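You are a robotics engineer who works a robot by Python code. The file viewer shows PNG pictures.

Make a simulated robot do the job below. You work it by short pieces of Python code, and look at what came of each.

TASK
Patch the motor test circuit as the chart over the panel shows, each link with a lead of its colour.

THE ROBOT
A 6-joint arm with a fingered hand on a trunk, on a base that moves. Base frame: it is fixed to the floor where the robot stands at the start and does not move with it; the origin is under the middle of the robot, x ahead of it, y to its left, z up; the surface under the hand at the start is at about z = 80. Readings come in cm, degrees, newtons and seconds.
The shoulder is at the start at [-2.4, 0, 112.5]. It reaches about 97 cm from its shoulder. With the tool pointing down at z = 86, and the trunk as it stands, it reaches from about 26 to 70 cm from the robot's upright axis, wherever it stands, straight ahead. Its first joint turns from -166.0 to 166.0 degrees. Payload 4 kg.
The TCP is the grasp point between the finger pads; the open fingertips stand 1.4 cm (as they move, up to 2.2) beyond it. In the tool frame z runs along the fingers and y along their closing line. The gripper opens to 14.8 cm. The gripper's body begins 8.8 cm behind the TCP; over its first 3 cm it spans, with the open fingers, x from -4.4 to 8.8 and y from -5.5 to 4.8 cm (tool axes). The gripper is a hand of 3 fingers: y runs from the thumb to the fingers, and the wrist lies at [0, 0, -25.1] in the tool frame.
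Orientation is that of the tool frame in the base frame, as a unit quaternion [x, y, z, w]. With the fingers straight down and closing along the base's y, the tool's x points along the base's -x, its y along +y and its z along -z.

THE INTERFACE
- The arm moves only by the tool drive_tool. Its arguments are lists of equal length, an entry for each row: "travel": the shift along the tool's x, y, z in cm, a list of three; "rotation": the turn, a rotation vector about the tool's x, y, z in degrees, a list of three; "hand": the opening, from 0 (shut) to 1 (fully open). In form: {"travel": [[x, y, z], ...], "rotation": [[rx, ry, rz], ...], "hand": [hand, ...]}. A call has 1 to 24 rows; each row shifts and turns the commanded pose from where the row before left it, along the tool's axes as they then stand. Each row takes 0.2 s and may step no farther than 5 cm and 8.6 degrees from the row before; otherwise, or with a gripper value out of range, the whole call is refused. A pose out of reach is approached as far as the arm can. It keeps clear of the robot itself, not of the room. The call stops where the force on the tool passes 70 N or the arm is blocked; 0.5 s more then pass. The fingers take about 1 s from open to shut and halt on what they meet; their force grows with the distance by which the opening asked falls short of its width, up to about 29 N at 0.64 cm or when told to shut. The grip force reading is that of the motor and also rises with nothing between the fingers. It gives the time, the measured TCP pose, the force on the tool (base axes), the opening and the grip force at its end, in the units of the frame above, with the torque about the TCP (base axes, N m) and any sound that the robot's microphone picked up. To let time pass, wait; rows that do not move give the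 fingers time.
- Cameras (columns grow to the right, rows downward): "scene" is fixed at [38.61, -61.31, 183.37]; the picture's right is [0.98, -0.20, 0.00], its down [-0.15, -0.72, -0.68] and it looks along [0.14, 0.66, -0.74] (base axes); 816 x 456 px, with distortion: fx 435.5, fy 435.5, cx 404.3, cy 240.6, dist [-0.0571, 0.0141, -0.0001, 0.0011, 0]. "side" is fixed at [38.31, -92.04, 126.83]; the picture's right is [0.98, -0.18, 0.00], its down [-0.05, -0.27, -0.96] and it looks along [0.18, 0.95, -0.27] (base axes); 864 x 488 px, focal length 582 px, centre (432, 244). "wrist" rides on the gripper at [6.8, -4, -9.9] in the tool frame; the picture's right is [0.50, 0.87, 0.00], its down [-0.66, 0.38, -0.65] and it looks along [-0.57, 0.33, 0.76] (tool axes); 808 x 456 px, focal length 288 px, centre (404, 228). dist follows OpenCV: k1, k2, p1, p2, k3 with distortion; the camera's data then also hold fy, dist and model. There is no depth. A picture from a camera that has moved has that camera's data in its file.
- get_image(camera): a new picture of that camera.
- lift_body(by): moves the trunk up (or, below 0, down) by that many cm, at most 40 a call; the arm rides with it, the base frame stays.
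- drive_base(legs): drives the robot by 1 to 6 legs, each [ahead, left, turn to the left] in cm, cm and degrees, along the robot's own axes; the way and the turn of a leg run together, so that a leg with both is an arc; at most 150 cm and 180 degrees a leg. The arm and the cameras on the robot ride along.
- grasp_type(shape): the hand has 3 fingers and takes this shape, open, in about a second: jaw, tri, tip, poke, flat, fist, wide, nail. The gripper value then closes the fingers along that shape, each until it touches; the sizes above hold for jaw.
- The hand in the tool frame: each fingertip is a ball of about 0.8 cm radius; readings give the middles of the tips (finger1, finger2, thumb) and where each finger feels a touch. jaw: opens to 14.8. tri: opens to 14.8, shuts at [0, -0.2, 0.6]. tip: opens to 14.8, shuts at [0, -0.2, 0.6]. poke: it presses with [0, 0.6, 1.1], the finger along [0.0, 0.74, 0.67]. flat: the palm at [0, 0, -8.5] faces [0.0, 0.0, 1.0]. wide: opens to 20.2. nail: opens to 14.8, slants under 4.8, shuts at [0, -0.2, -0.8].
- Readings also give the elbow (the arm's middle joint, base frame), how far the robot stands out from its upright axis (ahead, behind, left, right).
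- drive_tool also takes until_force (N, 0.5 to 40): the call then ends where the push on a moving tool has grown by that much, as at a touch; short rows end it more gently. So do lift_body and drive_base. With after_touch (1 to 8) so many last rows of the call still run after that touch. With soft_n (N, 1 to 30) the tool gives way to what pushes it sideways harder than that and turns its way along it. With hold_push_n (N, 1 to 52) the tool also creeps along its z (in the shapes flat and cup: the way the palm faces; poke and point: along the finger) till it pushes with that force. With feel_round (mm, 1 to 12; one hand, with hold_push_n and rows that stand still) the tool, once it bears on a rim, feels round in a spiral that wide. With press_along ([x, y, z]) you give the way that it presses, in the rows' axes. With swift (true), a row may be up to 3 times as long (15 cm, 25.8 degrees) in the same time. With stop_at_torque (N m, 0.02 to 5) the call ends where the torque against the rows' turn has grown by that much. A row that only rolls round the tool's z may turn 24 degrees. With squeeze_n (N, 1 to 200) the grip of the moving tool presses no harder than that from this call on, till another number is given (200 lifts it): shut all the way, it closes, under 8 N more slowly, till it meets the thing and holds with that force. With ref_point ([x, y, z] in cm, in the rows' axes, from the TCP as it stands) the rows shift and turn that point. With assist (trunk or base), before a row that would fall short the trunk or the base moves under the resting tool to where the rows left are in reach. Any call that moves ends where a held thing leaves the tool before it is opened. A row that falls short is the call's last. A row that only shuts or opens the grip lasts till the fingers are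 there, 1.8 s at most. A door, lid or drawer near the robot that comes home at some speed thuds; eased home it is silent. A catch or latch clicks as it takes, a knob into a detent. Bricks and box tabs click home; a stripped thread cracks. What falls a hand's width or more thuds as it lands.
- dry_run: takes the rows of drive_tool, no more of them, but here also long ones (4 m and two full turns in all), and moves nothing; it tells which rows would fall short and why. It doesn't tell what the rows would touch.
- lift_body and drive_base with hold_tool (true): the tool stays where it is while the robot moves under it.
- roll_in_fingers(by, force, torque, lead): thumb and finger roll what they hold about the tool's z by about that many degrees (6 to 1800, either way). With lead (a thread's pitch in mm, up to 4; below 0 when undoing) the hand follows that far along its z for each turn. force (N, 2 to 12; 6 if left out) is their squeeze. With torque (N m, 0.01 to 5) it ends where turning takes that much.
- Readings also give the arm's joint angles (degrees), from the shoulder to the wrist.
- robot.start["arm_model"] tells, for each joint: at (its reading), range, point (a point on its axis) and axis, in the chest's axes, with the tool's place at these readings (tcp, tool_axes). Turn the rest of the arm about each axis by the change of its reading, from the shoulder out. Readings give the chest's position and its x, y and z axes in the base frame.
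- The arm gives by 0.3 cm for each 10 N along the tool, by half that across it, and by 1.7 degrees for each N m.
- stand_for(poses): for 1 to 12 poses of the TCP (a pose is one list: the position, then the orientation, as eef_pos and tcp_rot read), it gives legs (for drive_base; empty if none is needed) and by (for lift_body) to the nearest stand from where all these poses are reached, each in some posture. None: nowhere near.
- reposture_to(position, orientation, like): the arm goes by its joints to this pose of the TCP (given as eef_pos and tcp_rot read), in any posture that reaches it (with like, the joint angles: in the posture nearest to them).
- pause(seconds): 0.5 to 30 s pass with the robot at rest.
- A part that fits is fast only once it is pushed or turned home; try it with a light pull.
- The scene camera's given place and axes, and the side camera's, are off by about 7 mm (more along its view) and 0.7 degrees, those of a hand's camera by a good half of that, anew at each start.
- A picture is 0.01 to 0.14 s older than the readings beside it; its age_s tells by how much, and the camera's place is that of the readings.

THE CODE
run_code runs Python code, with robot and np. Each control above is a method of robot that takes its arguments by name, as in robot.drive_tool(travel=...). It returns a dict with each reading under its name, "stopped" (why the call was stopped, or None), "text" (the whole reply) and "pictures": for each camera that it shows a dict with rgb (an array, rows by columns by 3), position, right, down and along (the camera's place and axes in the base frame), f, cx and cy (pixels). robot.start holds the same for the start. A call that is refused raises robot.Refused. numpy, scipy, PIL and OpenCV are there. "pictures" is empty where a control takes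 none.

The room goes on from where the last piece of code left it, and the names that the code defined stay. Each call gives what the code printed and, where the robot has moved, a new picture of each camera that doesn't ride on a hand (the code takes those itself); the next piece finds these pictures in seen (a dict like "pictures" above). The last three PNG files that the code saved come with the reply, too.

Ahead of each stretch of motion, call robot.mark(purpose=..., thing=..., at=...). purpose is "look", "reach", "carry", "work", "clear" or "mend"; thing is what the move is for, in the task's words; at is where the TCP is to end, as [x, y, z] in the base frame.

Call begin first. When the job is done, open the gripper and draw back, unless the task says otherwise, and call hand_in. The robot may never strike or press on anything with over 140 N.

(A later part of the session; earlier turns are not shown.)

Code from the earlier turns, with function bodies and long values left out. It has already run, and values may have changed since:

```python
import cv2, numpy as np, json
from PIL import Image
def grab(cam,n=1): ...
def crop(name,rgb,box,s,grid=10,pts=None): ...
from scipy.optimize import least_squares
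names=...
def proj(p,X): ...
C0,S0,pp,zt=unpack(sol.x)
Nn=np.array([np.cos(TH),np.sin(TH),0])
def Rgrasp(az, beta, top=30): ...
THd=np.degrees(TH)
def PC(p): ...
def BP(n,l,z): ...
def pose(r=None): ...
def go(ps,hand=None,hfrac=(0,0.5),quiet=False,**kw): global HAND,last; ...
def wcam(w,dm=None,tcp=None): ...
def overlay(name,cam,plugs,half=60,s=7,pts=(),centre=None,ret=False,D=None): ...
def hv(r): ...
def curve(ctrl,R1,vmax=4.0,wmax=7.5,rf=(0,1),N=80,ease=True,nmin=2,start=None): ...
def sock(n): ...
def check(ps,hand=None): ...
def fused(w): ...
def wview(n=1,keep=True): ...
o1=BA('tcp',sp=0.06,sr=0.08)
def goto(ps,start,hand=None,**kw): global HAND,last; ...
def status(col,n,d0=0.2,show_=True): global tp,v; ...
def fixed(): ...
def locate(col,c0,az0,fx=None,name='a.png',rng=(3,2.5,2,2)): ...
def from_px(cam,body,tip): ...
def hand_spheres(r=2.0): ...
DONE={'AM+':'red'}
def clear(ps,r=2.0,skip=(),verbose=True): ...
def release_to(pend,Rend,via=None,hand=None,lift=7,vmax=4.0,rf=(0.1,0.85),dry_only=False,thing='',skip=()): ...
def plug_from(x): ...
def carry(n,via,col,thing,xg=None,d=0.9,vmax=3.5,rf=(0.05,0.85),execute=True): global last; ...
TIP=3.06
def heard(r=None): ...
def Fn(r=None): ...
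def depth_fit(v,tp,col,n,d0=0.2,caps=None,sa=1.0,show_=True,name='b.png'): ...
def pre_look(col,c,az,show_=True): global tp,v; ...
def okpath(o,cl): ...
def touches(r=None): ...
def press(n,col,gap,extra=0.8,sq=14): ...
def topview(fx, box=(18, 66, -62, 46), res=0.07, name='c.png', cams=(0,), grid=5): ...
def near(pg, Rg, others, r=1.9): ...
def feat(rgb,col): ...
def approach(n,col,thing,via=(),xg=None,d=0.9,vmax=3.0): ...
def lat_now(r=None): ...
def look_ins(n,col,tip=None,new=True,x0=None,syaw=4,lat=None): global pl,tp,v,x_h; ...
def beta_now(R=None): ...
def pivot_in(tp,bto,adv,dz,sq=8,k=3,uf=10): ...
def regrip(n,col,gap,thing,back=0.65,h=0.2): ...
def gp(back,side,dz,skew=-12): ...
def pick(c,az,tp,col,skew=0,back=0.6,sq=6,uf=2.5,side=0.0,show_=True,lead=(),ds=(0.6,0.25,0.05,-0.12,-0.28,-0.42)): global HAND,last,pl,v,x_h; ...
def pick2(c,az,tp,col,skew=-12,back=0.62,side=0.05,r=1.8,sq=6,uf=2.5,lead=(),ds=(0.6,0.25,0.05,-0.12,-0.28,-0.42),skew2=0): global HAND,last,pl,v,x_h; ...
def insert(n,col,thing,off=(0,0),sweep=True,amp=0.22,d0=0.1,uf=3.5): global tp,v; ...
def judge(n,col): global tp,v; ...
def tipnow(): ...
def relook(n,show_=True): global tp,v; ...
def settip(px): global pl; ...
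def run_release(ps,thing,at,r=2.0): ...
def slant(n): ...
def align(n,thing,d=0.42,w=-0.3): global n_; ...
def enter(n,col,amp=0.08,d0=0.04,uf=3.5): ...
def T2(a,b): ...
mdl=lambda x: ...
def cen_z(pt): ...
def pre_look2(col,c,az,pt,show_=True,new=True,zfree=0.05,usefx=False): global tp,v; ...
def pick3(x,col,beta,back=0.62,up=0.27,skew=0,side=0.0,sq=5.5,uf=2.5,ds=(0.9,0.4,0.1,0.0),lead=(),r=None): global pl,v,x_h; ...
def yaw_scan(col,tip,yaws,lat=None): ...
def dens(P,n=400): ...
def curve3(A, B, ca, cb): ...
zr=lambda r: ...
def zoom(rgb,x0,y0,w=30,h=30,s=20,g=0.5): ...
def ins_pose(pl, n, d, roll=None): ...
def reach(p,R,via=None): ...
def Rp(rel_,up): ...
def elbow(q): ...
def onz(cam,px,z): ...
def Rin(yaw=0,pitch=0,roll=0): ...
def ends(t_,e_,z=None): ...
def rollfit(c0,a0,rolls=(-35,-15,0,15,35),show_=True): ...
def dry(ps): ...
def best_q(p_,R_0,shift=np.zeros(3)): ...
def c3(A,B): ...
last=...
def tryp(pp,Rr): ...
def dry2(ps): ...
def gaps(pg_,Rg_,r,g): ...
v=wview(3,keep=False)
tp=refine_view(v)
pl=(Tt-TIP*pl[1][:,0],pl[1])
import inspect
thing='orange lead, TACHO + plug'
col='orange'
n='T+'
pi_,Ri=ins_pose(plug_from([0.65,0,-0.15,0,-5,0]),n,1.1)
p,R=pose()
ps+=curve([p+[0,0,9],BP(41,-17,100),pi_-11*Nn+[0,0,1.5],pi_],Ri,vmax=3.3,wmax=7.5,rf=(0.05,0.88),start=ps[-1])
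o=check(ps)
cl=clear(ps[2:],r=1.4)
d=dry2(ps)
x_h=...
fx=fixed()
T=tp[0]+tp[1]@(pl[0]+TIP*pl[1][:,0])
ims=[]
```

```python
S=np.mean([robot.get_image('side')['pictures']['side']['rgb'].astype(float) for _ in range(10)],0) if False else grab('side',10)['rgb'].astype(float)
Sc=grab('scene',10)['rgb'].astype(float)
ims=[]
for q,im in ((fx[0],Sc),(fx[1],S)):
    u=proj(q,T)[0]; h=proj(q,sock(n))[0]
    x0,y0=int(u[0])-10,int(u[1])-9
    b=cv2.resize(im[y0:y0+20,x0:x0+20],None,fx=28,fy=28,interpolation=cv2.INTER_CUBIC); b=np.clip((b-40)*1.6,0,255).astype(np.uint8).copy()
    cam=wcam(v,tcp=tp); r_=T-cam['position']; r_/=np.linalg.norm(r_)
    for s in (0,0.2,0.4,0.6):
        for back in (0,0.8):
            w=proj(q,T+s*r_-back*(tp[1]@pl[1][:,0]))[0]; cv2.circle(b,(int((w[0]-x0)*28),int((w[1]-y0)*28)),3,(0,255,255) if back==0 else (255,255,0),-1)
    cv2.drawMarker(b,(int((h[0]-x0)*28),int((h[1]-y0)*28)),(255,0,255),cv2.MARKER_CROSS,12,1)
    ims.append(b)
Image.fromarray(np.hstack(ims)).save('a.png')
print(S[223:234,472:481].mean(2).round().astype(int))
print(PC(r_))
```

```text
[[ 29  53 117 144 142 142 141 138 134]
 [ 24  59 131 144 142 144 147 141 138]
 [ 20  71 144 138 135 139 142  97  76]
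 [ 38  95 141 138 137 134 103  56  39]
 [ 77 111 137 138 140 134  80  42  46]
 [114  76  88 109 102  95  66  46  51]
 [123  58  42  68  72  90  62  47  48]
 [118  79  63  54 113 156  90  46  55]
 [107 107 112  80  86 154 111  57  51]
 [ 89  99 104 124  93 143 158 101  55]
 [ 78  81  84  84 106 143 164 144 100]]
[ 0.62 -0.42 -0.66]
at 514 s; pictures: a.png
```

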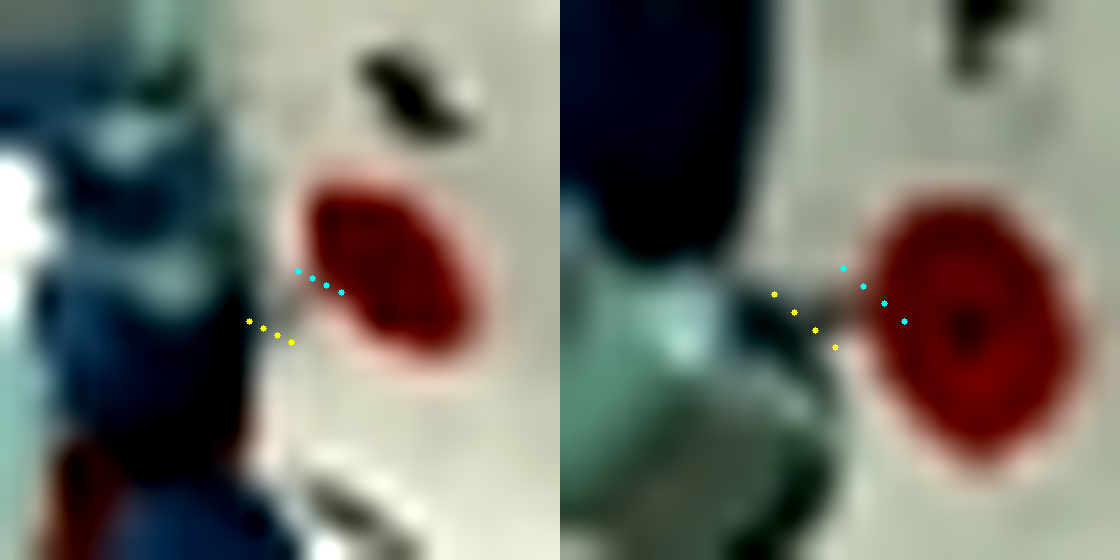

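```python
cam0=wcam(v,tcp=(np.zeros(3),np.eye(3)))['position']
Tt=pl[0]+TIP*pl[1][:,0]; Bt=pl[0]-0.8*pl[1][:,0]
Tt2=Tt+0.28*(Tt-cam0)/np.linalg.norm(Tt-cam0); Bt2=Bt+0.16*(Bt-cam0)/np.linalg.norm(Bt-cam0)
def f(x):
    p_,R_=plug_from(np.r_[x,x_h[5]]); return np.r_[(p_+TIP*R_[:,0]-Tt2)*10,p_-0.8*R_[:,0]-Bt2]
x_h=np.r_[least_squares(f,x_h[:5]).x,x_h[5]]; pl=plug_from(x_h); print(x_h,PC(tp[0]+tp[1]@(pl[0]+TIP*pl[1][:,0])-sock(n)))
align(n,thing,d=0.42,w=-0.15)
def fixed_pin():
    T=tp[0]+tp[1]@(pl[0]+TIP*pl[1][:,0]); ims=[]
    for q,nm in ((fx[0],'scene'),(fx[1],'side')):
        im=grab(nm,8)['rgb'].astype(float)
        u=proj(q,T)[0]; h=proj(q,sock(n))[0]; x0,y0=int(u[0])-10,int(u[1])-9
        b=cv2.resize(im[y0:y0+20,x0:x0+20],None,fx=28,fy=28,interpolation=cv2.INTER_CUBIC); b=np.clip((b-30)*1.6,0,255).astype(np.uint8).copy()
        cam=wcam(v,tcp=tp); r_=T-cam['position']; r_/=np.linalg.norm(r_)
        for s in (-0.2,0,0.2):
            for back in (0,0.8):
                w=proj(q,T+s*r_-back*(tp[1]@pl[1][:,0]))[0]; cv2.circle(b,(int((w[0]-x0)*28),int((w[1]-y0)*28)),3,(0,255,255) if back==0 else (255,255,0),-1)
        cv2.drawMarker(b,(int((h[0]-x0)*28),int((h[1]-y0)*28)),(255,0,255),cv2.MARKER_CROSS,12,1); ims.append(b)
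    Image.fromarray(np.hstack(ims)).save('a.png')
fixed_pin()
```

```text
Traceback (most recent call last):
  File "code277", line 6, in <module>
    x_h=np.r_[least_squares(f,x_h[:5]).x,x_h[5]]; pl=plug_from(x_h); print(x_h,PC(tp[0]+tp[1]@(pl[0]+TIP*pl[1][:,0])-sock(n)))
                                                                               ~~^^^^^^^^^^^^^^^^^^^^^^^^^^^^^^^^^^^^^^^^^^^^
  File "code9", line 9, in PC
    def PC(p): return np.array([p@Nn,p@Ll,p[2]])
                      ~~~~~~~~^^^^^^^^^^^^^^^^^^
ValueError: setting an array element with a sequence. The requested array has an inhomogeneous shape after 1 dimensions. The detected shape was (3,) + inhomogeneous part.
at 514 s; pictures: none, as the robot has not moved
```

```python
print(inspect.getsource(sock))
import linecache,re
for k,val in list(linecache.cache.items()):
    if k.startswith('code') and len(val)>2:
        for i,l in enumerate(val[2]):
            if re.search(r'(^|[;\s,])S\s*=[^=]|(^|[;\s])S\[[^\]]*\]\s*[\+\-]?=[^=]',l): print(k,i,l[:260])
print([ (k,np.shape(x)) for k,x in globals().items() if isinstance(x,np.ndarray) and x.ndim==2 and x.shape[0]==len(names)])
print(names)
```

```text
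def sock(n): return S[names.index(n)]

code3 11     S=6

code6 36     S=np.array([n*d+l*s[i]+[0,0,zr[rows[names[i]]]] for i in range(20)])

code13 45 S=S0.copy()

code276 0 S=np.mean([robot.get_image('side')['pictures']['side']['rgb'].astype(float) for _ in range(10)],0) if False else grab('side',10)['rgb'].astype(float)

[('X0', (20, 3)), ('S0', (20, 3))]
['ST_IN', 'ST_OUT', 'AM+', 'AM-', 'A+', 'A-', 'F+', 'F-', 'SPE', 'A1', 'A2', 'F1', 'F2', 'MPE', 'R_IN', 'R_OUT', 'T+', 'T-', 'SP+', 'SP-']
at 514 s; pictures: none, as the robot has not moved
```

```python
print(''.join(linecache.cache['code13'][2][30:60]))
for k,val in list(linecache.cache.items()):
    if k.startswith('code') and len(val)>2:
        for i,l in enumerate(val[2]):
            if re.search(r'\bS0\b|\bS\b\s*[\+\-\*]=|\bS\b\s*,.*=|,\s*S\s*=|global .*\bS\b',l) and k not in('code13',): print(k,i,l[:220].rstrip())
for nm in ('T-','T+','SP+'): print(nm,PC(S0[names.index(nm)]))
```

```text
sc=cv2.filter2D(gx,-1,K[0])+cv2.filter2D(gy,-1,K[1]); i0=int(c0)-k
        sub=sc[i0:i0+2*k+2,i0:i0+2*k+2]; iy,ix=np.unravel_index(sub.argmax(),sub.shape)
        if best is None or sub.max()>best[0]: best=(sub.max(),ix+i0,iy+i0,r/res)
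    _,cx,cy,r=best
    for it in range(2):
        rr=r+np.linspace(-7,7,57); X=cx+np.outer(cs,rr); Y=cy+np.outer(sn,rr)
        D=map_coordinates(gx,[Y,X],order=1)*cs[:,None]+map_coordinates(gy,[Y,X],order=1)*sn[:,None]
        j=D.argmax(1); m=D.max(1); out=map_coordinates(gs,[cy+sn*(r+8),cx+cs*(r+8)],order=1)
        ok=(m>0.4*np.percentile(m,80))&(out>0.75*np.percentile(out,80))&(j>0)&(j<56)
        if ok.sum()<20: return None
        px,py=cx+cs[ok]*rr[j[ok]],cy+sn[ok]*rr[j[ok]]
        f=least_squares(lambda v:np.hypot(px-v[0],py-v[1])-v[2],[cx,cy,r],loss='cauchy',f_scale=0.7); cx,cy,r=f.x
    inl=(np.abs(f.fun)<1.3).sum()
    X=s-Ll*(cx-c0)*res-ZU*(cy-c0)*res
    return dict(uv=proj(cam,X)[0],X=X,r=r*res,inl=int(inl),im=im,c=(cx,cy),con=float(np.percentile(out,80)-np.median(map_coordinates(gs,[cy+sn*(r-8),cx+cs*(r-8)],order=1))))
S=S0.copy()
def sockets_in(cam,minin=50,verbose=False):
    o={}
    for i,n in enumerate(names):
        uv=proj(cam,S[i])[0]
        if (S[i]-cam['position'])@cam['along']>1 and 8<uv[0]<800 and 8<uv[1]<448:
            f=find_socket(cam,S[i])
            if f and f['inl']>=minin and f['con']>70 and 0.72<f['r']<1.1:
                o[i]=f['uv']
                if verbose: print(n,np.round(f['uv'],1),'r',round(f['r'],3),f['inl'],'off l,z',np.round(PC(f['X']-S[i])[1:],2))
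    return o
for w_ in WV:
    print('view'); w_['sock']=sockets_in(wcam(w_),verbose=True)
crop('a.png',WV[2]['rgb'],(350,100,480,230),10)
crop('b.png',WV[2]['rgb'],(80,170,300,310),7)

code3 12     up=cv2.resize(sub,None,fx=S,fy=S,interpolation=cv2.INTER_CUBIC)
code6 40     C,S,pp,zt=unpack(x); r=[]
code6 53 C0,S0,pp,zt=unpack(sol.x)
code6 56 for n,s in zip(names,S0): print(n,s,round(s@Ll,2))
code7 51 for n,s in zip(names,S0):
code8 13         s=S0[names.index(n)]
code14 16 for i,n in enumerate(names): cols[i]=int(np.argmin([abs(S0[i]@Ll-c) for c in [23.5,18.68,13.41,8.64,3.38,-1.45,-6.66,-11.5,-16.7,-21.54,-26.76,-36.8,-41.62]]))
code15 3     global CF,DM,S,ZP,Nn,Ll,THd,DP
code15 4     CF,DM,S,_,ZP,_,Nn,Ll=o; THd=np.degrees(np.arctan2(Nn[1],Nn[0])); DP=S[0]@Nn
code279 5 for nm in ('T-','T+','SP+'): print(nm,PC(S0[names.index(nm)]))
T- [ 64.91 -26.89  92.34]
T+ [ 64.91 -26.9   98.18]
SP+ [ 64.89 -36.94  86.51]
at 514 s; pictures: none, as the robot has not moved
```

```python
S=o1[2]
for nm in ('T-','T+','SP+'): print(nm,PC(sock(nm)))
print(x_h,PC(tp[0]+tp[1]@(pl[0]+TIP*pl[1][:,0])-sock(n)))
print(PC(tp[0]+tp[1]@Tt-sock(n)))
```

```text
T- [ 64.59 -26.74  92.62]
T+ [ 64.59 -26.74  98.43]
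SP+ [ 64.59 -36.73  86.82]
[ 1.   -0.04 -0.08  3.06 -6.52 -8.32] [-0.87  0.17  0.37]
[-1.05  0.29  0.56]
at 514 s; pictures: none, as the robot has not moved
```

```python
import dis,types
def gl(code):
    s={i.argval for i in dis.get_instructions(code) if i.opname=='LOAD_GLOBAL'}
    for c_ in code.co_consts:
        if isinstance(c_,types.CodeType): s|=gl(c_)
    return s
seen_=set(); st=['align','relook','enter','judge','press','status','pivot_in','regrip','go','curve','clear','check','dry2','settip','fixed','topview']
while st:
    a_=st.pop()
    if a_ in seen_: continue
    seen_.add(a_); o_=globals().get(a_)
    if isinstance(o_,types.FunctionType) and o_.__globals__ is globals(): st+=list(gl(o_.__code__))
bad=seen_&{'f','T','Sc','d','fn','k','l','i','val','b','h','u','w','q','im','ims','r_','s','back','x0','y0','nm','A_','B_','Tt','Bt','cam','cam0','xs','az0','c0'}
print(bad)
if not bad:
    align(n,thing,d=0.42,w=-0.15)
    def fixed_pin():
        T=tp[0]+tp[1]@(pl[0]+TIP*pl[1][:,0]); ims=[]
        for q,nm in ((fx[0],'scene'),(fx[1],'side')):
            im=grab(nm,8)['rgb'].astype(float)
            u=proj(q,T)[0]; h=proj(q,sock(n))[0]; x0,y0=int(u[0])-10,int(u[1])-9
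            b=cv2.resize(im[y0:y0+20,x0:x0+20],None,fx=28,fy=28,interpolation=cv2.INTER_CUBIC); b=np.clip((b-30)*1.6,0,255).astype(np.uint8).copy()
            cam=wcam(v,tcp=tp); r_=T-cam['position']; r_/=np.linalg.norm(r_)
            for s in (-0.2,0,0.2):
                for back in (0,0.8):
                    w=proj(q,T+s*r_-back*(tp[1]@pl[1][:,0]))[0]; cv2.circle(b,(int((w[0]-x0)*28),int((w[1]-y0)*28)),3,(0,255,255) if back==0 else (255,255,0),-1)
            cv2.drawMarker(b,(int((h[0]-x0)*28),int((h[1]-y0)*28)),(255,0,255),cv2.MARKER_CROSS,12,1); ims.append(b)
        Image.fromarray(np.hstack(ims)).save('a.png')
    fixed_pin()
```

```text
set()
stopped: None | t=515.0 eef_pos=[64.75, 12.12, 99.73] contact_force=[0.4, -0.6, -0.2] torque=[0.0, -0.01, -0.01] finger_gap=0.98 grip_force=2.7 fingertips=[[0.91, 0.49, 0.43], [-0.9, 0.89, 0.57], [0.05, -1.32, 0.59]] joint angles=[-33.1, 23.6, 0.0, 118.6, 13.3, -19.6, 44.9]
    ['touch: [-, [-0.71, 0.34, 0.58], [-0.17, -0.79, 0.59]]', "joints allow a turn about the tool's z of: [120.0, -220.0]"]
view shift [-0.05  0.05  0.03  0.03  0.01  0.  ] res px 0.15
tip by the old estimate [-0.38  0.06  0.08] px [430.69 153.5 ] hole px [433.35 149.93] target seen True
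at 515 s; pictures: scene, side, b.png, a.png
```

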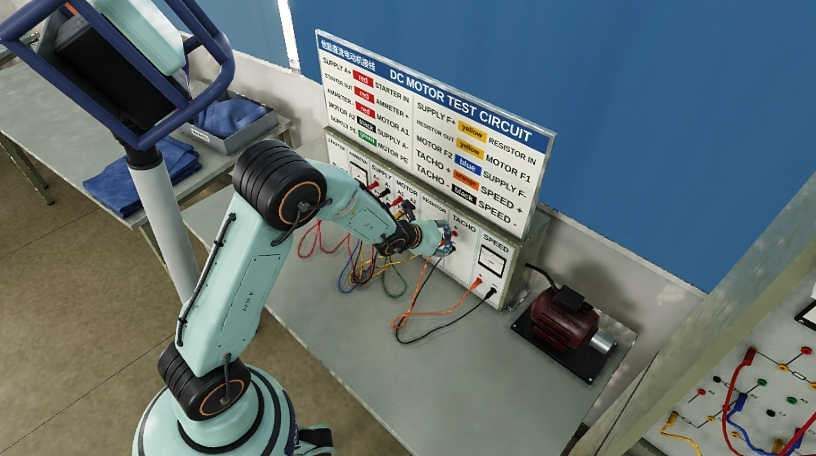

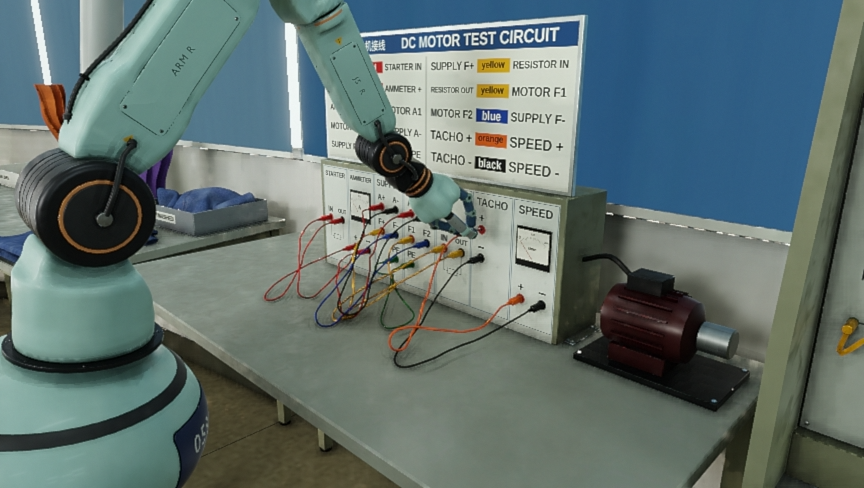

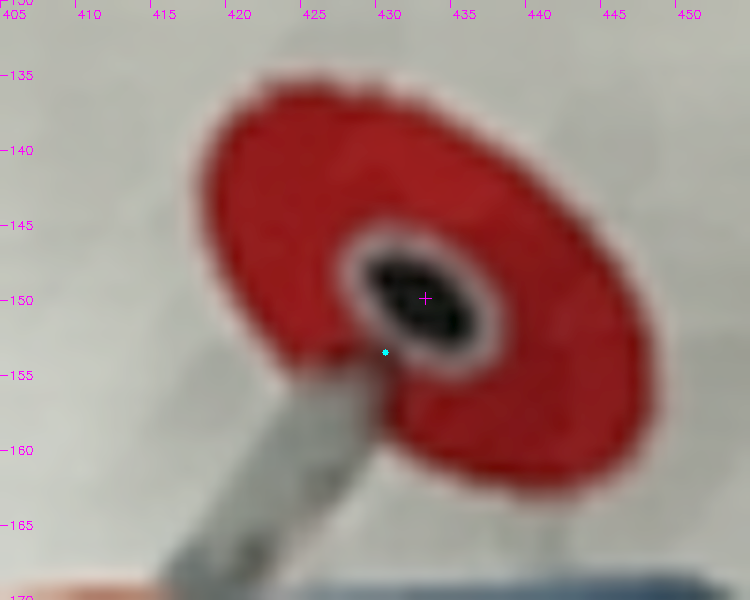

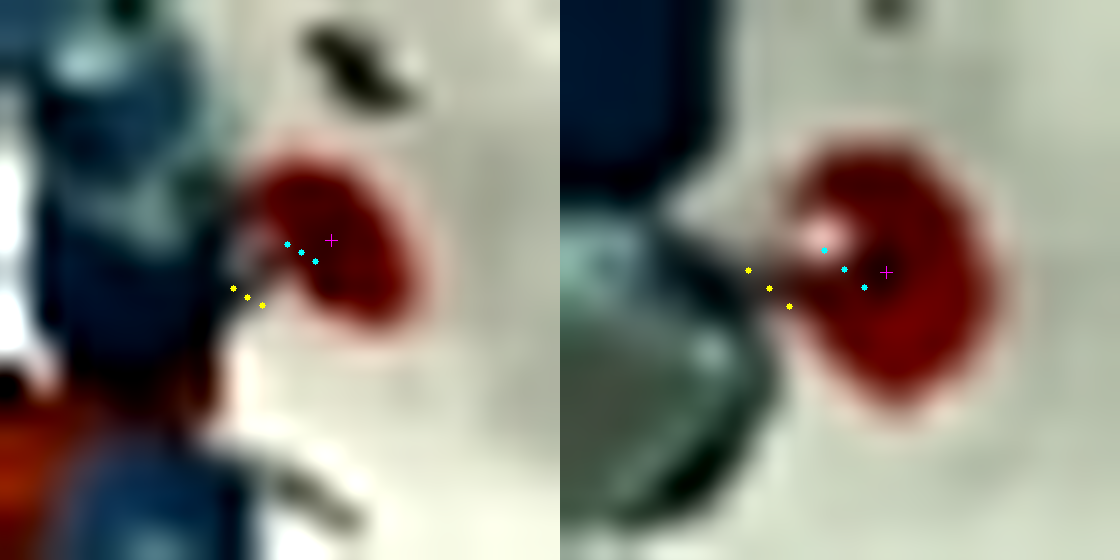

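```python
Tw=tp[0]+tp[1]@(pl[0]+TIP*pl[1][:,0]); rowsI=[]
for q,nm in ((fx[0],'scene'),(fx[1],'side')):
    now_=grab(nm,12)['rgb'].astype(float); old_=robot.start['pictures'][nm]['rgb'].astype(float)
    u=proj(q,Tw)[0]; h=proj(q,sock(n))[0]; x0,y0=int(u[0])-8,int(u[1])-7; ims=[]
    for im in (now_,old_,128+2*(now_-old_)):
        b=cv2.resize(im[y0:y0+16,x0:x0+16],None,fx=26,fy=26,interpolation=cv2.INTER_CUBIC); b=np.clip(b,0,255).astype(np.uint8).copy()
        cam=wcam(v,tcp=tp); r_=Tw-cam['position']; r_/=np.linalg.norm(r_)
        for s in (-0.2,0,0.2):
            for back in (0,0.8):
                w=proj(q,Tw+s*r_-back*(tp[1]@pl[1][:,0]))[0]; cv2.circle(b,(int((w[0]-x0)*26),int((w[1]-y0)*26)),2,(0,255,255) if back==0 else (255,255,0),-1)
        cv2.drawMarker(b,(int((h[0]-x0)*26),int((h[1]-y0)*26)),(255,0,255),cv2.MARKER_CROSS,12,1); ims.append(b)
    rowsI.append(np.hstack(ims))
    if nm=='side': print(x0,y0,u); print(now_[y0+3:y0+12,x0+3:x0+12,1].round().astype(int)); print(old_[y0+3:y0+12,x0+3:x0+12,1].round().astype(int))
Image.fromarray(np.vstack(rowsI)).save('a.png')
look_ins(n,col,tip=np.array([429.8,153.9]),new=False,x0=np.array([0.82,0.04,0.03,3.75,-7.5,-8.3])) if False else None
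cam=wcam(v,tcp=(np.zeros(3),np.eye(3))); overlay('b.png',cam,[pl],half=60,s=7,centre=(398,192))
```

```text
472 222 [480.16 229.61]
[[ 90 146 148 140  89  68  66  80 126]
 [137 143 126  92  40  19  18  32  79]
 [139 132 123  81  74  38  22  21  33]
 [105 121 111 120 144  72  26  24  21]
 [ 57  79  74  66  70  38   8  19  24]
 [ 34  49  56  42  24  30  14  25  26]
 [ 68  58  99  96  44  25  28  28  23]
 [128  80  93 139  84  33  25  22  29]
 [ 98  82  82 154 140  88  46  45  82]]
[[204 204 208 198 133 106 105 129 201]
 [205 206 205 147  68  32  31  53 126]
 [204 207 203 108  37  38  47  37  56]
 [204 204 186  92  36  58  64  50  35]
 [204 205 187  93  42  60  30  44  38]
 [203 206 203 104  43  62  37  59  44]
 [203 205 203 135  59  46  53  49  34]
 [203 204 210 199 121  52  35  30  44]
 [203 204 206 210 188 121  68  65 115]]
at 515 s; pictures: a.png, b.png
```

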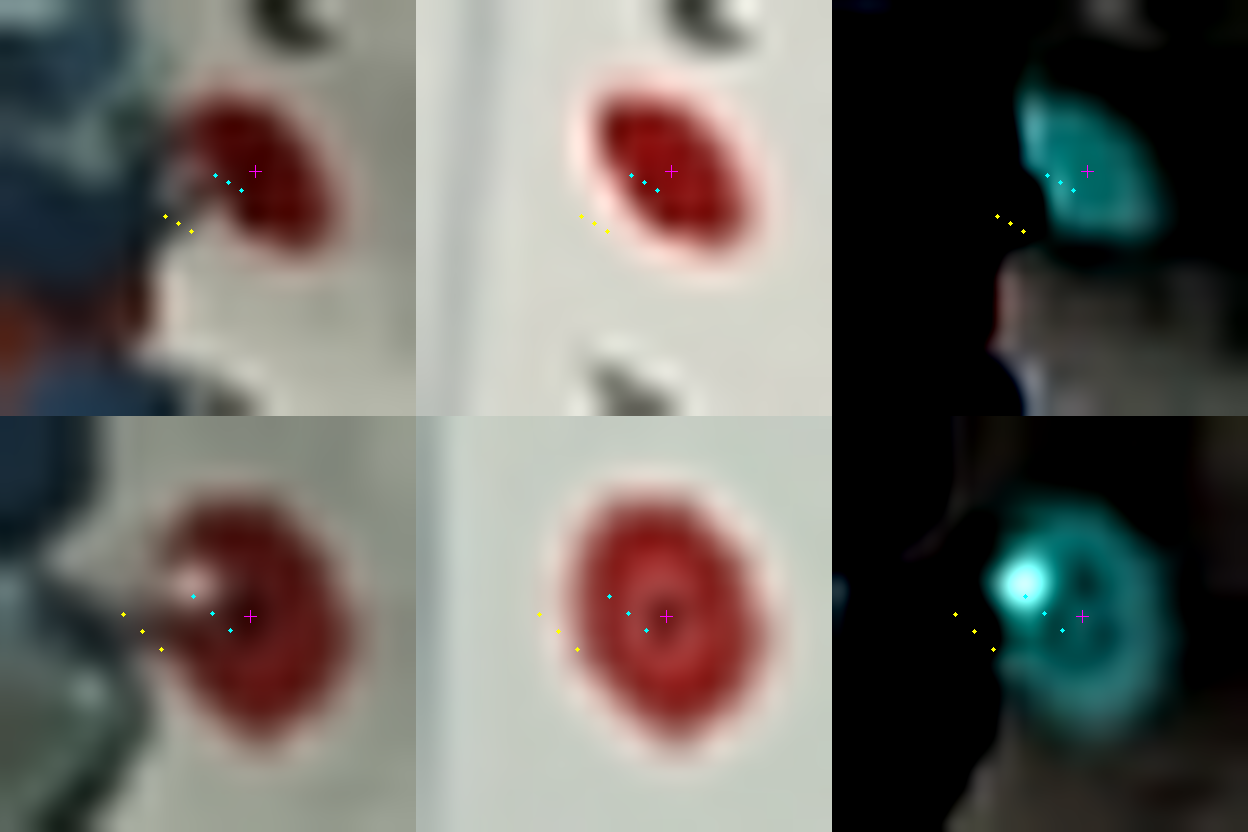

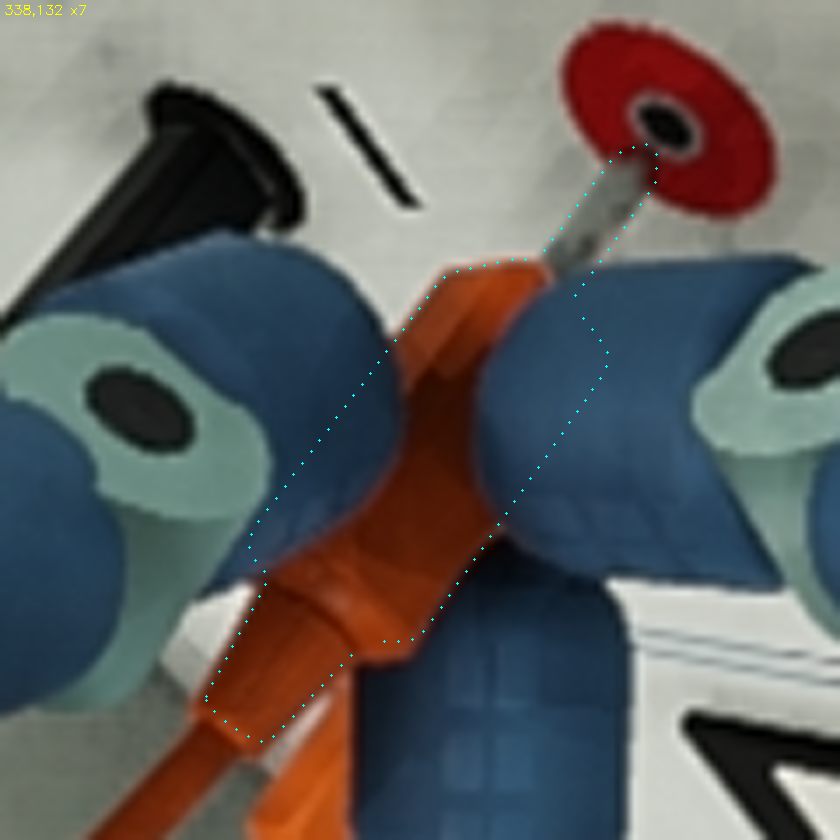

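```python
Tt=pl[0]+TIP*pl[1][:,0]; Bt=pl[0]-0.8*pl[1][:,0]
Tt2=Tt-0.16*(Tt-cam0)/np.linalg.norm(Tt-cam0); Bt2=Bt-0.14*(Bt-cam0)/np.linalg.norm(Bt-cam0)
x_h=np.r_[least_squares(f,x_h[:5]).x,x_h[5]]; pl=plug_from(x_h); print(x_h)
settip(np.array([430.2,153.6]))
print(PC(tp[0]+tp[1]@(pl[0]+TIP*pl[1][:,0])-sock(n)))
ok,x=enter(n,col,amp=0.06,d0=0.03)
```

```text
[ 0.89  0.03  0.01  3.08 -6.54 -8.32]
tip shift [-0.02  0.01 -0.02]
[-0.49  0.15  0.17]
stopped: None | t=517.0 eef_pos=[65.45, 12.65, 99.47] contact_force=[-1.4, -0.7, 0.0] torque=[-0.01, 0.03, 0.0] finger_gap=1.01 grip_force=2.6 fingertips=[[0.91, 0.49, 0.43], [-0.99, 0.82, 0.66], [0.05, -1.32, 0.59]] joint angles=[-32.9, 24.6, 0.0, 116.7, 13.4, -18.7, 44.5]
    ['touch: [-, [-0.72, 0.33, 0.62], [-0.15, -0.79, 0.6]]', "joints allow a turn about the tool's z of: [130.0, -220.0]"]
view shift [-0.03 -0.01  0.    0.03  0.   -0.01] res px 0.12
tip by the old estimate [ 0.4  -0.04  0.11]
gap, yaw, pitch, roll, dl, dz [ 1.3   1.44 -0.3  -7.65 -0.    0.02] {'n': 32, 'of': 37, 'inl': 32, 'mad': 0.2}
by the hole: centre [ 0.86 -0.02 -0.12] axis at pinch (left,up) [-0.09 -0.22] yaw,pitch [ 4.8 -6.9] lat reading 0.0
entered [-1.55  0.22  0.  ]
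at 517 s; pictures: scene, side, b.png
```

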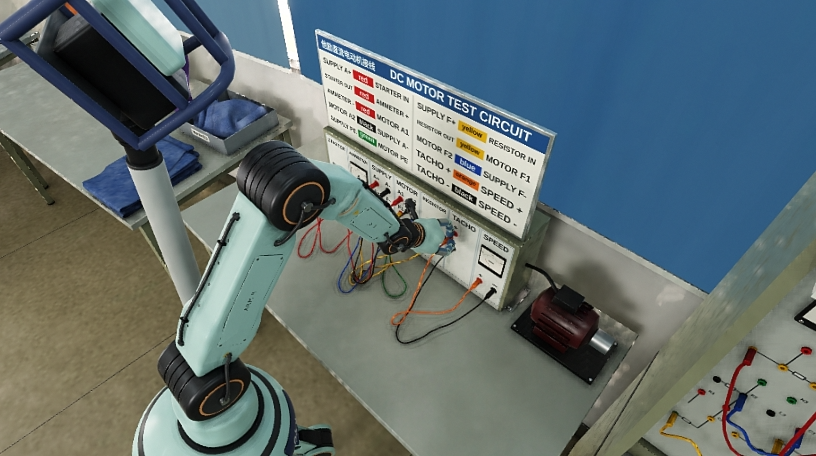

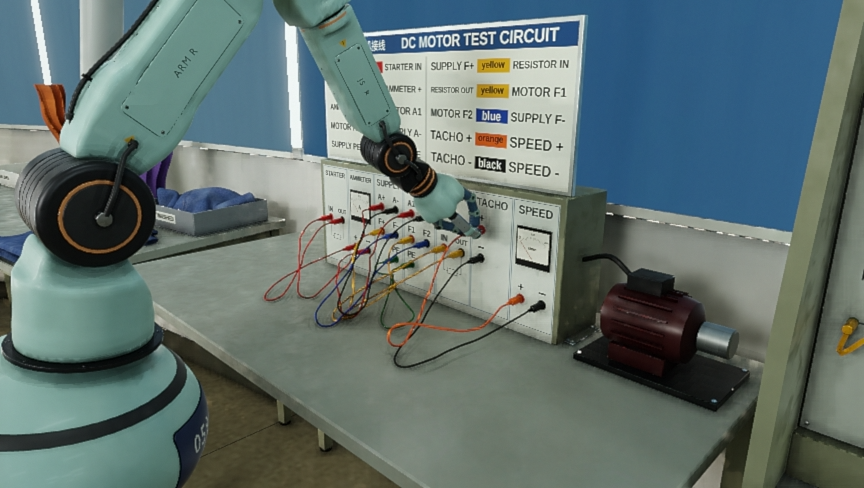

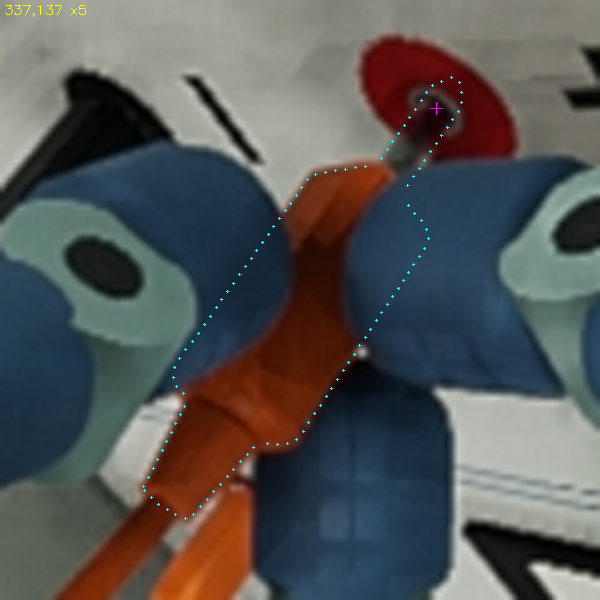

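```python
print('beta',beta_now())
pivot_in(tp,min(38,beta_now()),0.5,-0.05,sq=8); x=status(col,n,0.85)
```

```text
beta 39.60235617890401
stopped: None | t=518.1 eef_pos=[65.96, 12.93, 99.56] contact_force=[-2.0, -1.7, -0.2] torque=[0.02, 0.01, -0.05] finger_gap=1.06 grip_force=7.7 fingertips=[[0.48, 0.29, 0.16], [-0.83, 0.95, 0.56], [-0.01, -1.08, 0.57]] joint angles=[-32.8, 25.3, 0.0, 116.6, 11.1, -20.5, 46.9]
    ['touch: [[-0.01, 0.62, 0.91], [-0.72, 0.38, 0.57], [-0.26, -0.72, 0.6]]', "joints allow a turn about the tool's z of: [120.0, -220.0]"]
beta 38.2
view shift [-0.11  0.09 -0.02  0.01  0.01  0.01] res px 0.06
TCP-socket [-3.05  0.04  1.15] F(n,l,z) [-2.61 -0.27 -0.2 ] r [0.56 1.26 1.08]
gap, yaw, pitch, roll, dl, dz [ 0.88  1.11  0.48  8.28 -0.02  0.02] {'n': 25, 'of': 34, 'inl': 23, 'mad': 0.17}
at 518 s; pictures: scene, side, b.png
```

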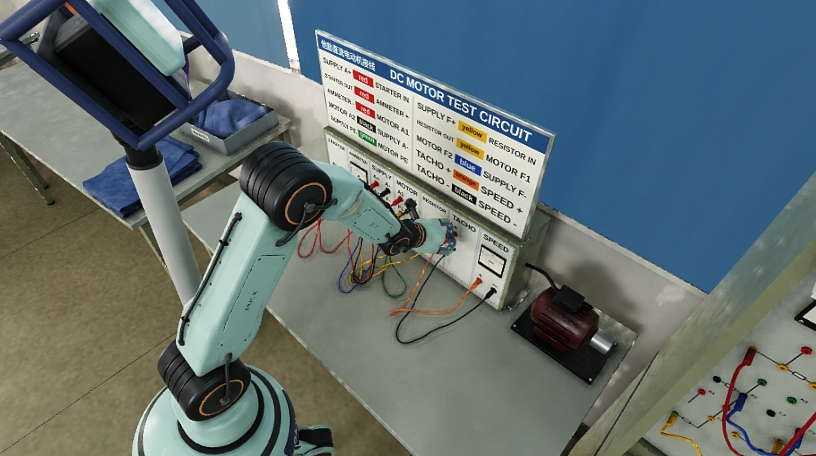

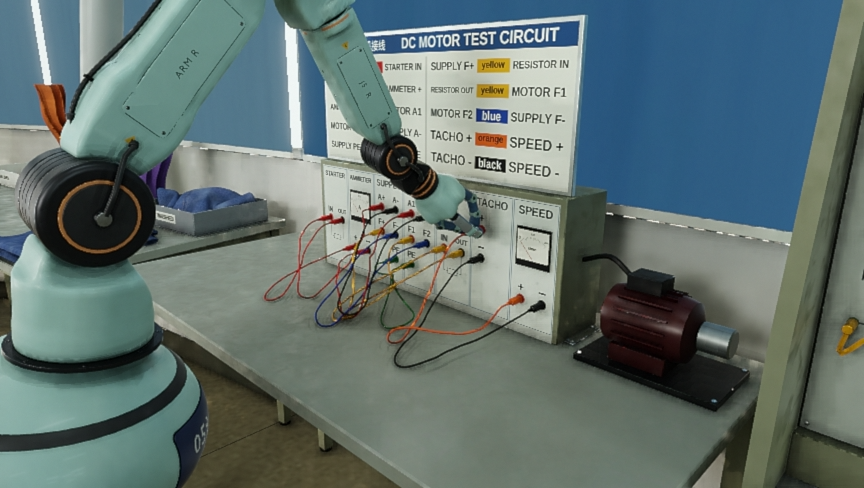

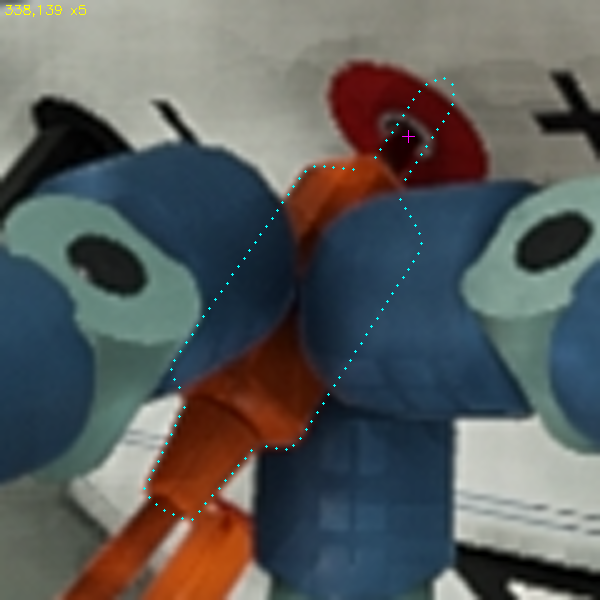

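```python
good=press(n,col,x[0]); print(len(DONE))
```

```text
stopped: None | t=519.7 eef_pos=[66.58, 13.5, 99.61] contact_force=[-12.4, -8.1, 2.2] torque=[-0.02, 0.12, 0.0] finger_gap=1.01 grip_force=13.9 fingertips=[[0.35, 0.24, -0.04], [-0.99, 0.77, 0.63], [-0.06, -1.22, 0.53]] joint angles=[-32.9, 26.3, 0.0, 114.1, 12.4, -18.8, 45.6]
    ['touch: [[-0.06, 0.14, 0.87], [-0.8, 0.35, 0.55], [-0.26, -0.69, 0.61]]', "joints allow a turn about the tool's z of: [120.0, -220.0]", 'heard: snap']
push [-14.81   0.36   2.2 ] snap True
pull [2.09 0.92 0.46] [] None
view shift [-0.02  0.02 -0.01  0.    0.    0.  ] res px 0.03
TCP-socket [-2.34  0.1   1.18] F(n,l,z) [ 3.19 -0.13  0.8 ] r [0.49 1.28 1.22]
gap, yaw, pitch, roll, dl, dz [ 0.2  -0.04 -0.03  3.99 -0.02  0.01] {'n': 21, 'of': 39, 'inl': 21, 'mad': 0.14}
HOLDS
20
at 521 s; pictures: scene, side, b.png
```

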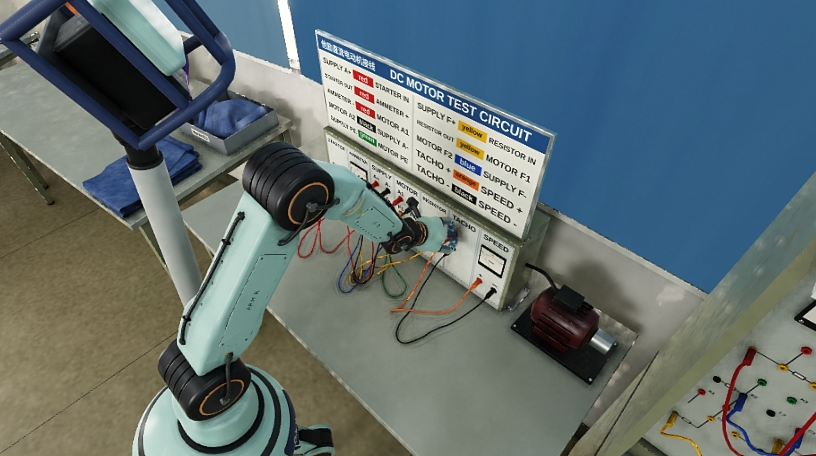

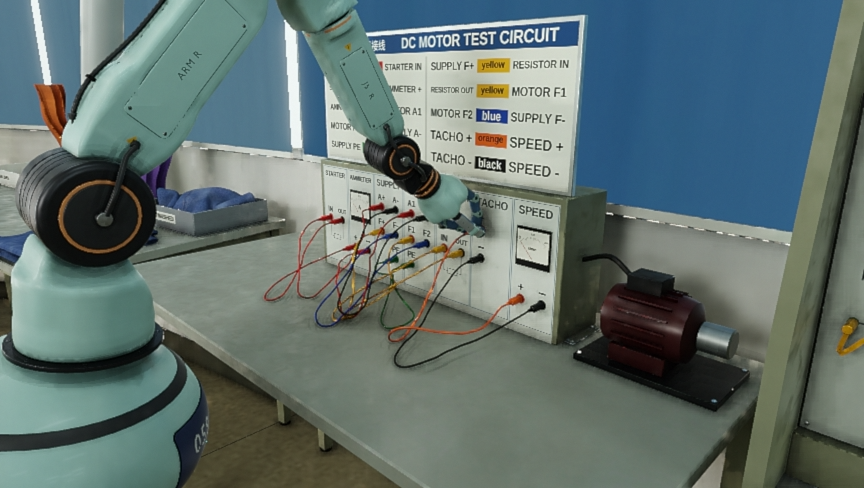

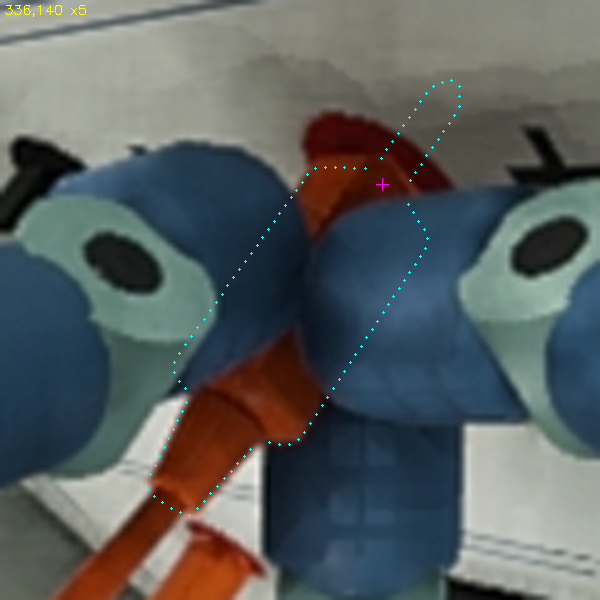

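```python
p,R=pose()
for yaw,pe in ((25,BP(44,-18,105)),(35,BP(44,-16,104)),(45,BP(43,-15,104))):
    Re=Rgrasp(THd+yaw,38)
    ps=[(p,R),(p-0.8*R[:,2],R)]; ps+=curve([p-9*R[:,2],pe],Re,vmax=3.5,rf=(0.2,1.0),start=ps[-1])
    o=check(ps); cl=clear(ps[3:]); print(yaw,dry2(ps))
    cam=wcam(v,tcp=(pe,Re)); print(PC(cam['position']).round(1),{nm:proj(cam,sock(nm))[0].round().astype(int).tolist() for nm in ('ST_IN','AM+','AM-','A+','SPE','F1','F2','R_OUT','T+','SP+','SP-')})
```

```text
rows 9 end [-31.   1. 144. -48. -27.  83.] max err 0.01 min margin 3.0 min|j6| 20.0 max step 18.0
clearance {'panel': 5.0, 'table': 20.7, 'plugs': 3.1} {'panel': (0, np.int64(0)), 'table': (0, np.int64(20)), 'plugs': (0, ('T+', 10))}
25 every row is in reach
[ 35.9 -14.1 114.5] {'ST_IN': [357, -462], 'AM+': [352, -182], 'AM-': [365, -116], 'A+': [469, -139], 'SPE': [389, 1], 'F1': [436, 33], 'F2': [444, 83], 'R_OUT': [458, 171], 'T+': [507, 214], 'SP+': [443, 268], 'SP-': [448, 293]}
rows 10 end [-29.   5. 141. -64. -32.  89.] max err 0.01 min margin 6.0 min|j6| 20.0 max step 21.0
clearance {'panel': 4.4, 'table': 20.4, 'plugs': 2.5} {'panel': (0, np.int64(0)), 'table': (0, np.int64(20)), 'plugs': (0, ('T+', 10))}
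35 every row is in reach
[ 35.3 -13.6 113.5] {'ST_IN': [442, -281], 'AM+': [407, -94], 'AM-': [411, -43], 'A+': [507, -48], 'SPE': [419, 54], 'F1': [460, 88], 'F2': [462, 133], 'R_OUT': [466, 217], 'T+': [510, 265], 'SP+': [438, 311], 'SP-': [441, 339]}
rows 11 end [-26.   6. 139. -80. -37.  95.] max err 0.01 min margin 8.0 min|j6| 20.0 max step 22.0
clearance {'panel': 4.3, 'table': 20.3, 'plugs': 2.3} {'panel': (0, np.int64(0)), 'table': (0, np.int64(20)), 'plugs': (0, ('T+', 10))}
45 every row is in reach
[ 34.1 -14.1 113.5] {'ST_IN': [488, -152], 'AM+': [443, -23], 'AM-': [441, 18], 'A+': [526, 25], 'SPE': [437, 99], 'F1': [472, 133], 'F2': [470, 174], 'R_OUT': [465, 253], 'T+': [505, 306], 'SP+': [427, 347], 'SP-': [426, 377]}
at 521 s; pictures: scene, side
```

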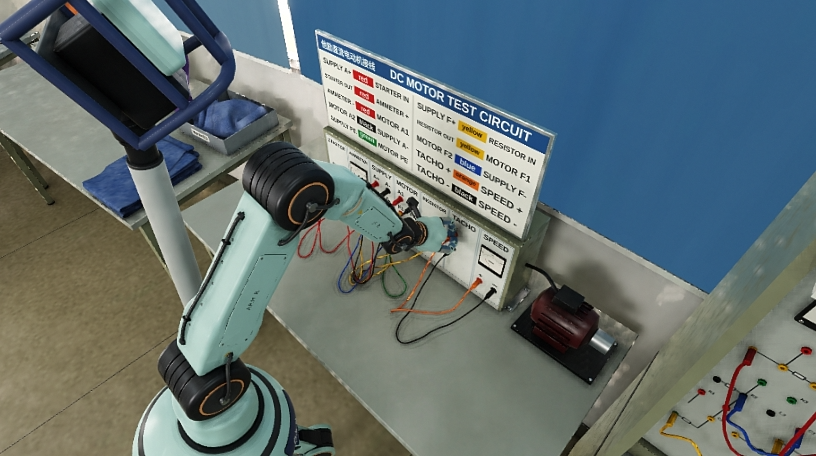

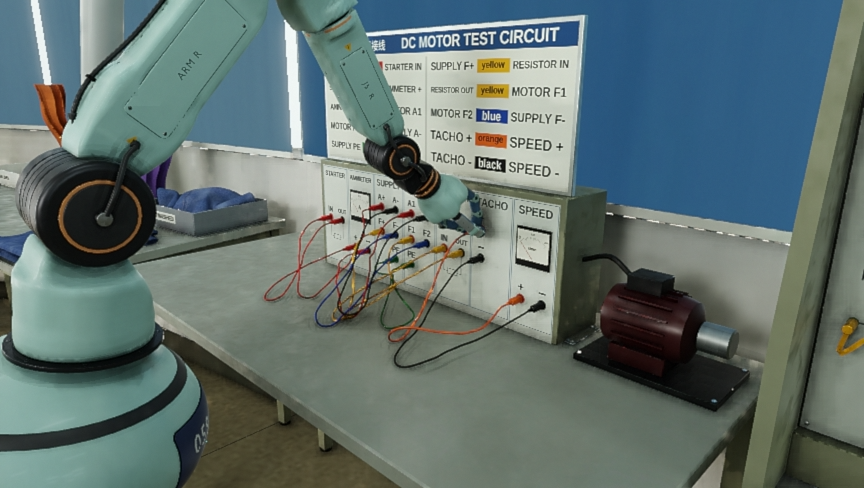

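```python
Re=Rgrasp(THd+30,38); pe=BP(44,-19,106)
ps=[(p,R),(p-0.8*R[:,2],R)]; ps+=curve([p-10*R[:,2],pe],Re,vmax=3.0,wmax=5,rf=(0.2,1.0),start=ps[-1])
o=check(ps); print(dry2(ps))
m=len(ps); hs=[hv(1.55),hv(1.7),hv(2.0),hv(2.0),hv(2.0)]; hs+=list(np.linspace(hv(2.0),1.0,m-len(hs)+1)[1:])
okk=True
for (p_,R_),h_ in zip(ps[2:],hs[2:]):
    cl=clear([(p_,R_)],r=min(8.2,2.0+(h_-hv(2.0))/(1-hv(2.0))*6.2),verbose=False); print(PC(p_).round(1),round(h_,2),cl); okk&=cl['panel']>1.5 and cl['plugs']>0.5
if okk and o[:,7].min()>2 and 'short' not in dry2(ps):
    robot.mark(purpose='clear',thing=thing,at=pe.tolist())
    go(ps,hs)
    w_last=wview(3,keep=False); Image.fromarray(w_last['rgb'].astype(np.uint8)).resize((1616,912),Image.BICUBIC).save('a.png')
```

```text
rows 11 end [-26.   1. 142. -67. -30.  95.] max err 0.01 min margin 5.0 min|j6| 20.0 max step 16.0
every row is in reach
[ 60.3 -26.5 101. ] 0.17 {'panel': 1.8, 'table': 19.0, 'plugs': 0.5}
[ 58.  -26.1 102.4] 0.17 {'panel': 4.1, 'table': 20.4, 'plugs': 2.4}
[ 56.  -25.5 103.4] 0.17 {'panel': 6.0, 'table': 21.4, 'plugs': 4.3}
[ 54.  -24.7 104.2] 0.31 {'panel': 7.4, 'table': 21.8, 'plugs': 6.2}
[ 51.9 -23.8 104.9] 0.44 {'panel': 8.9, 'table': 22.0, 'plugs': 8.0}
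[ 49.7 -22.6 105.4] 0.58 {'panel': 10.6, 'table': 22.1, 'plugs': 9.7}
[ 47.4 -21.3 105.7] 0.72 {'panel': 12.4, 'table': 22.1, 'plugs': 11.4}
[ 45.1 -19.7 106. ] 0.86 {'panel': 14.3, 'table': 21.9, 'plugs': 13.0}
[ 44. -19. 106.] 1.0 {'panel': 15.0, 'table': 21.5, 'plugs': 13.6}
at 521 s; pictures: scene, side
```

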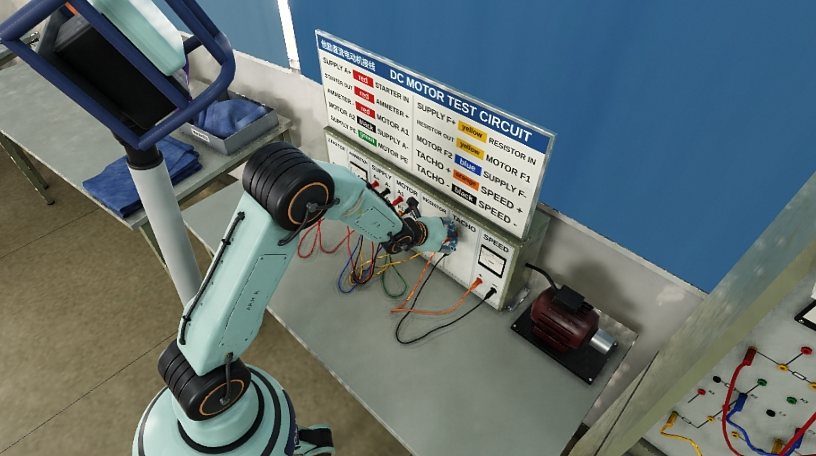

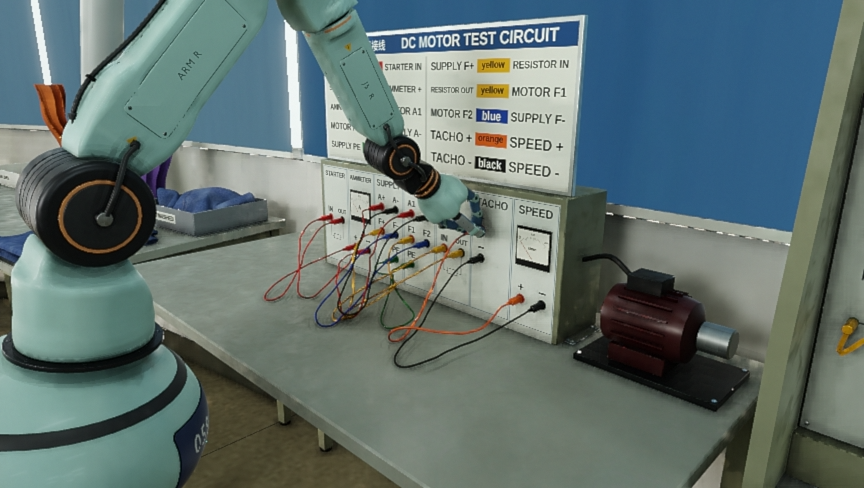

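```python
robot.mark(purpose='clear',thing=thing,at=pe.tolist())
go(ps,hs)
w_last=wview(3,keep=False); Image.fromarray(w_last['rgb'].astype(np.uint8)).resize((1616,912),Image.BICUBIC).save('a.png')
side_=grab('side',10)['rgb']; scene_=grab('scene',10)['rgb']
crop('b.png',side_,(250,150,570,380),5,grid=0); crop('c.png',scene_,(290,120,530,355),5,grid=0)
```

```text
stopped: None | t=524.2 eef_pos=[47.05, 9.03, 105.89] contact_force=[-0.2, 0.1, -0.7] torque=[0.0, -0.02, 0.0] finger_gap=13.92 grip_force=0.1 fingertips=[[7.04, 4.06, 0.55], [-7.13, 4.11, 0.54], [-0.02, -8.02, 0.62]] joint angles=[-25.5, 0.7, 0.0, 141.3, -68.5, -29.8, 96.1]
    ["joints allow a turn about the tool's z of: [70.0, -260.0]"]
at 524 s; pictures: scene, side, a.png, b.png, c.png
```

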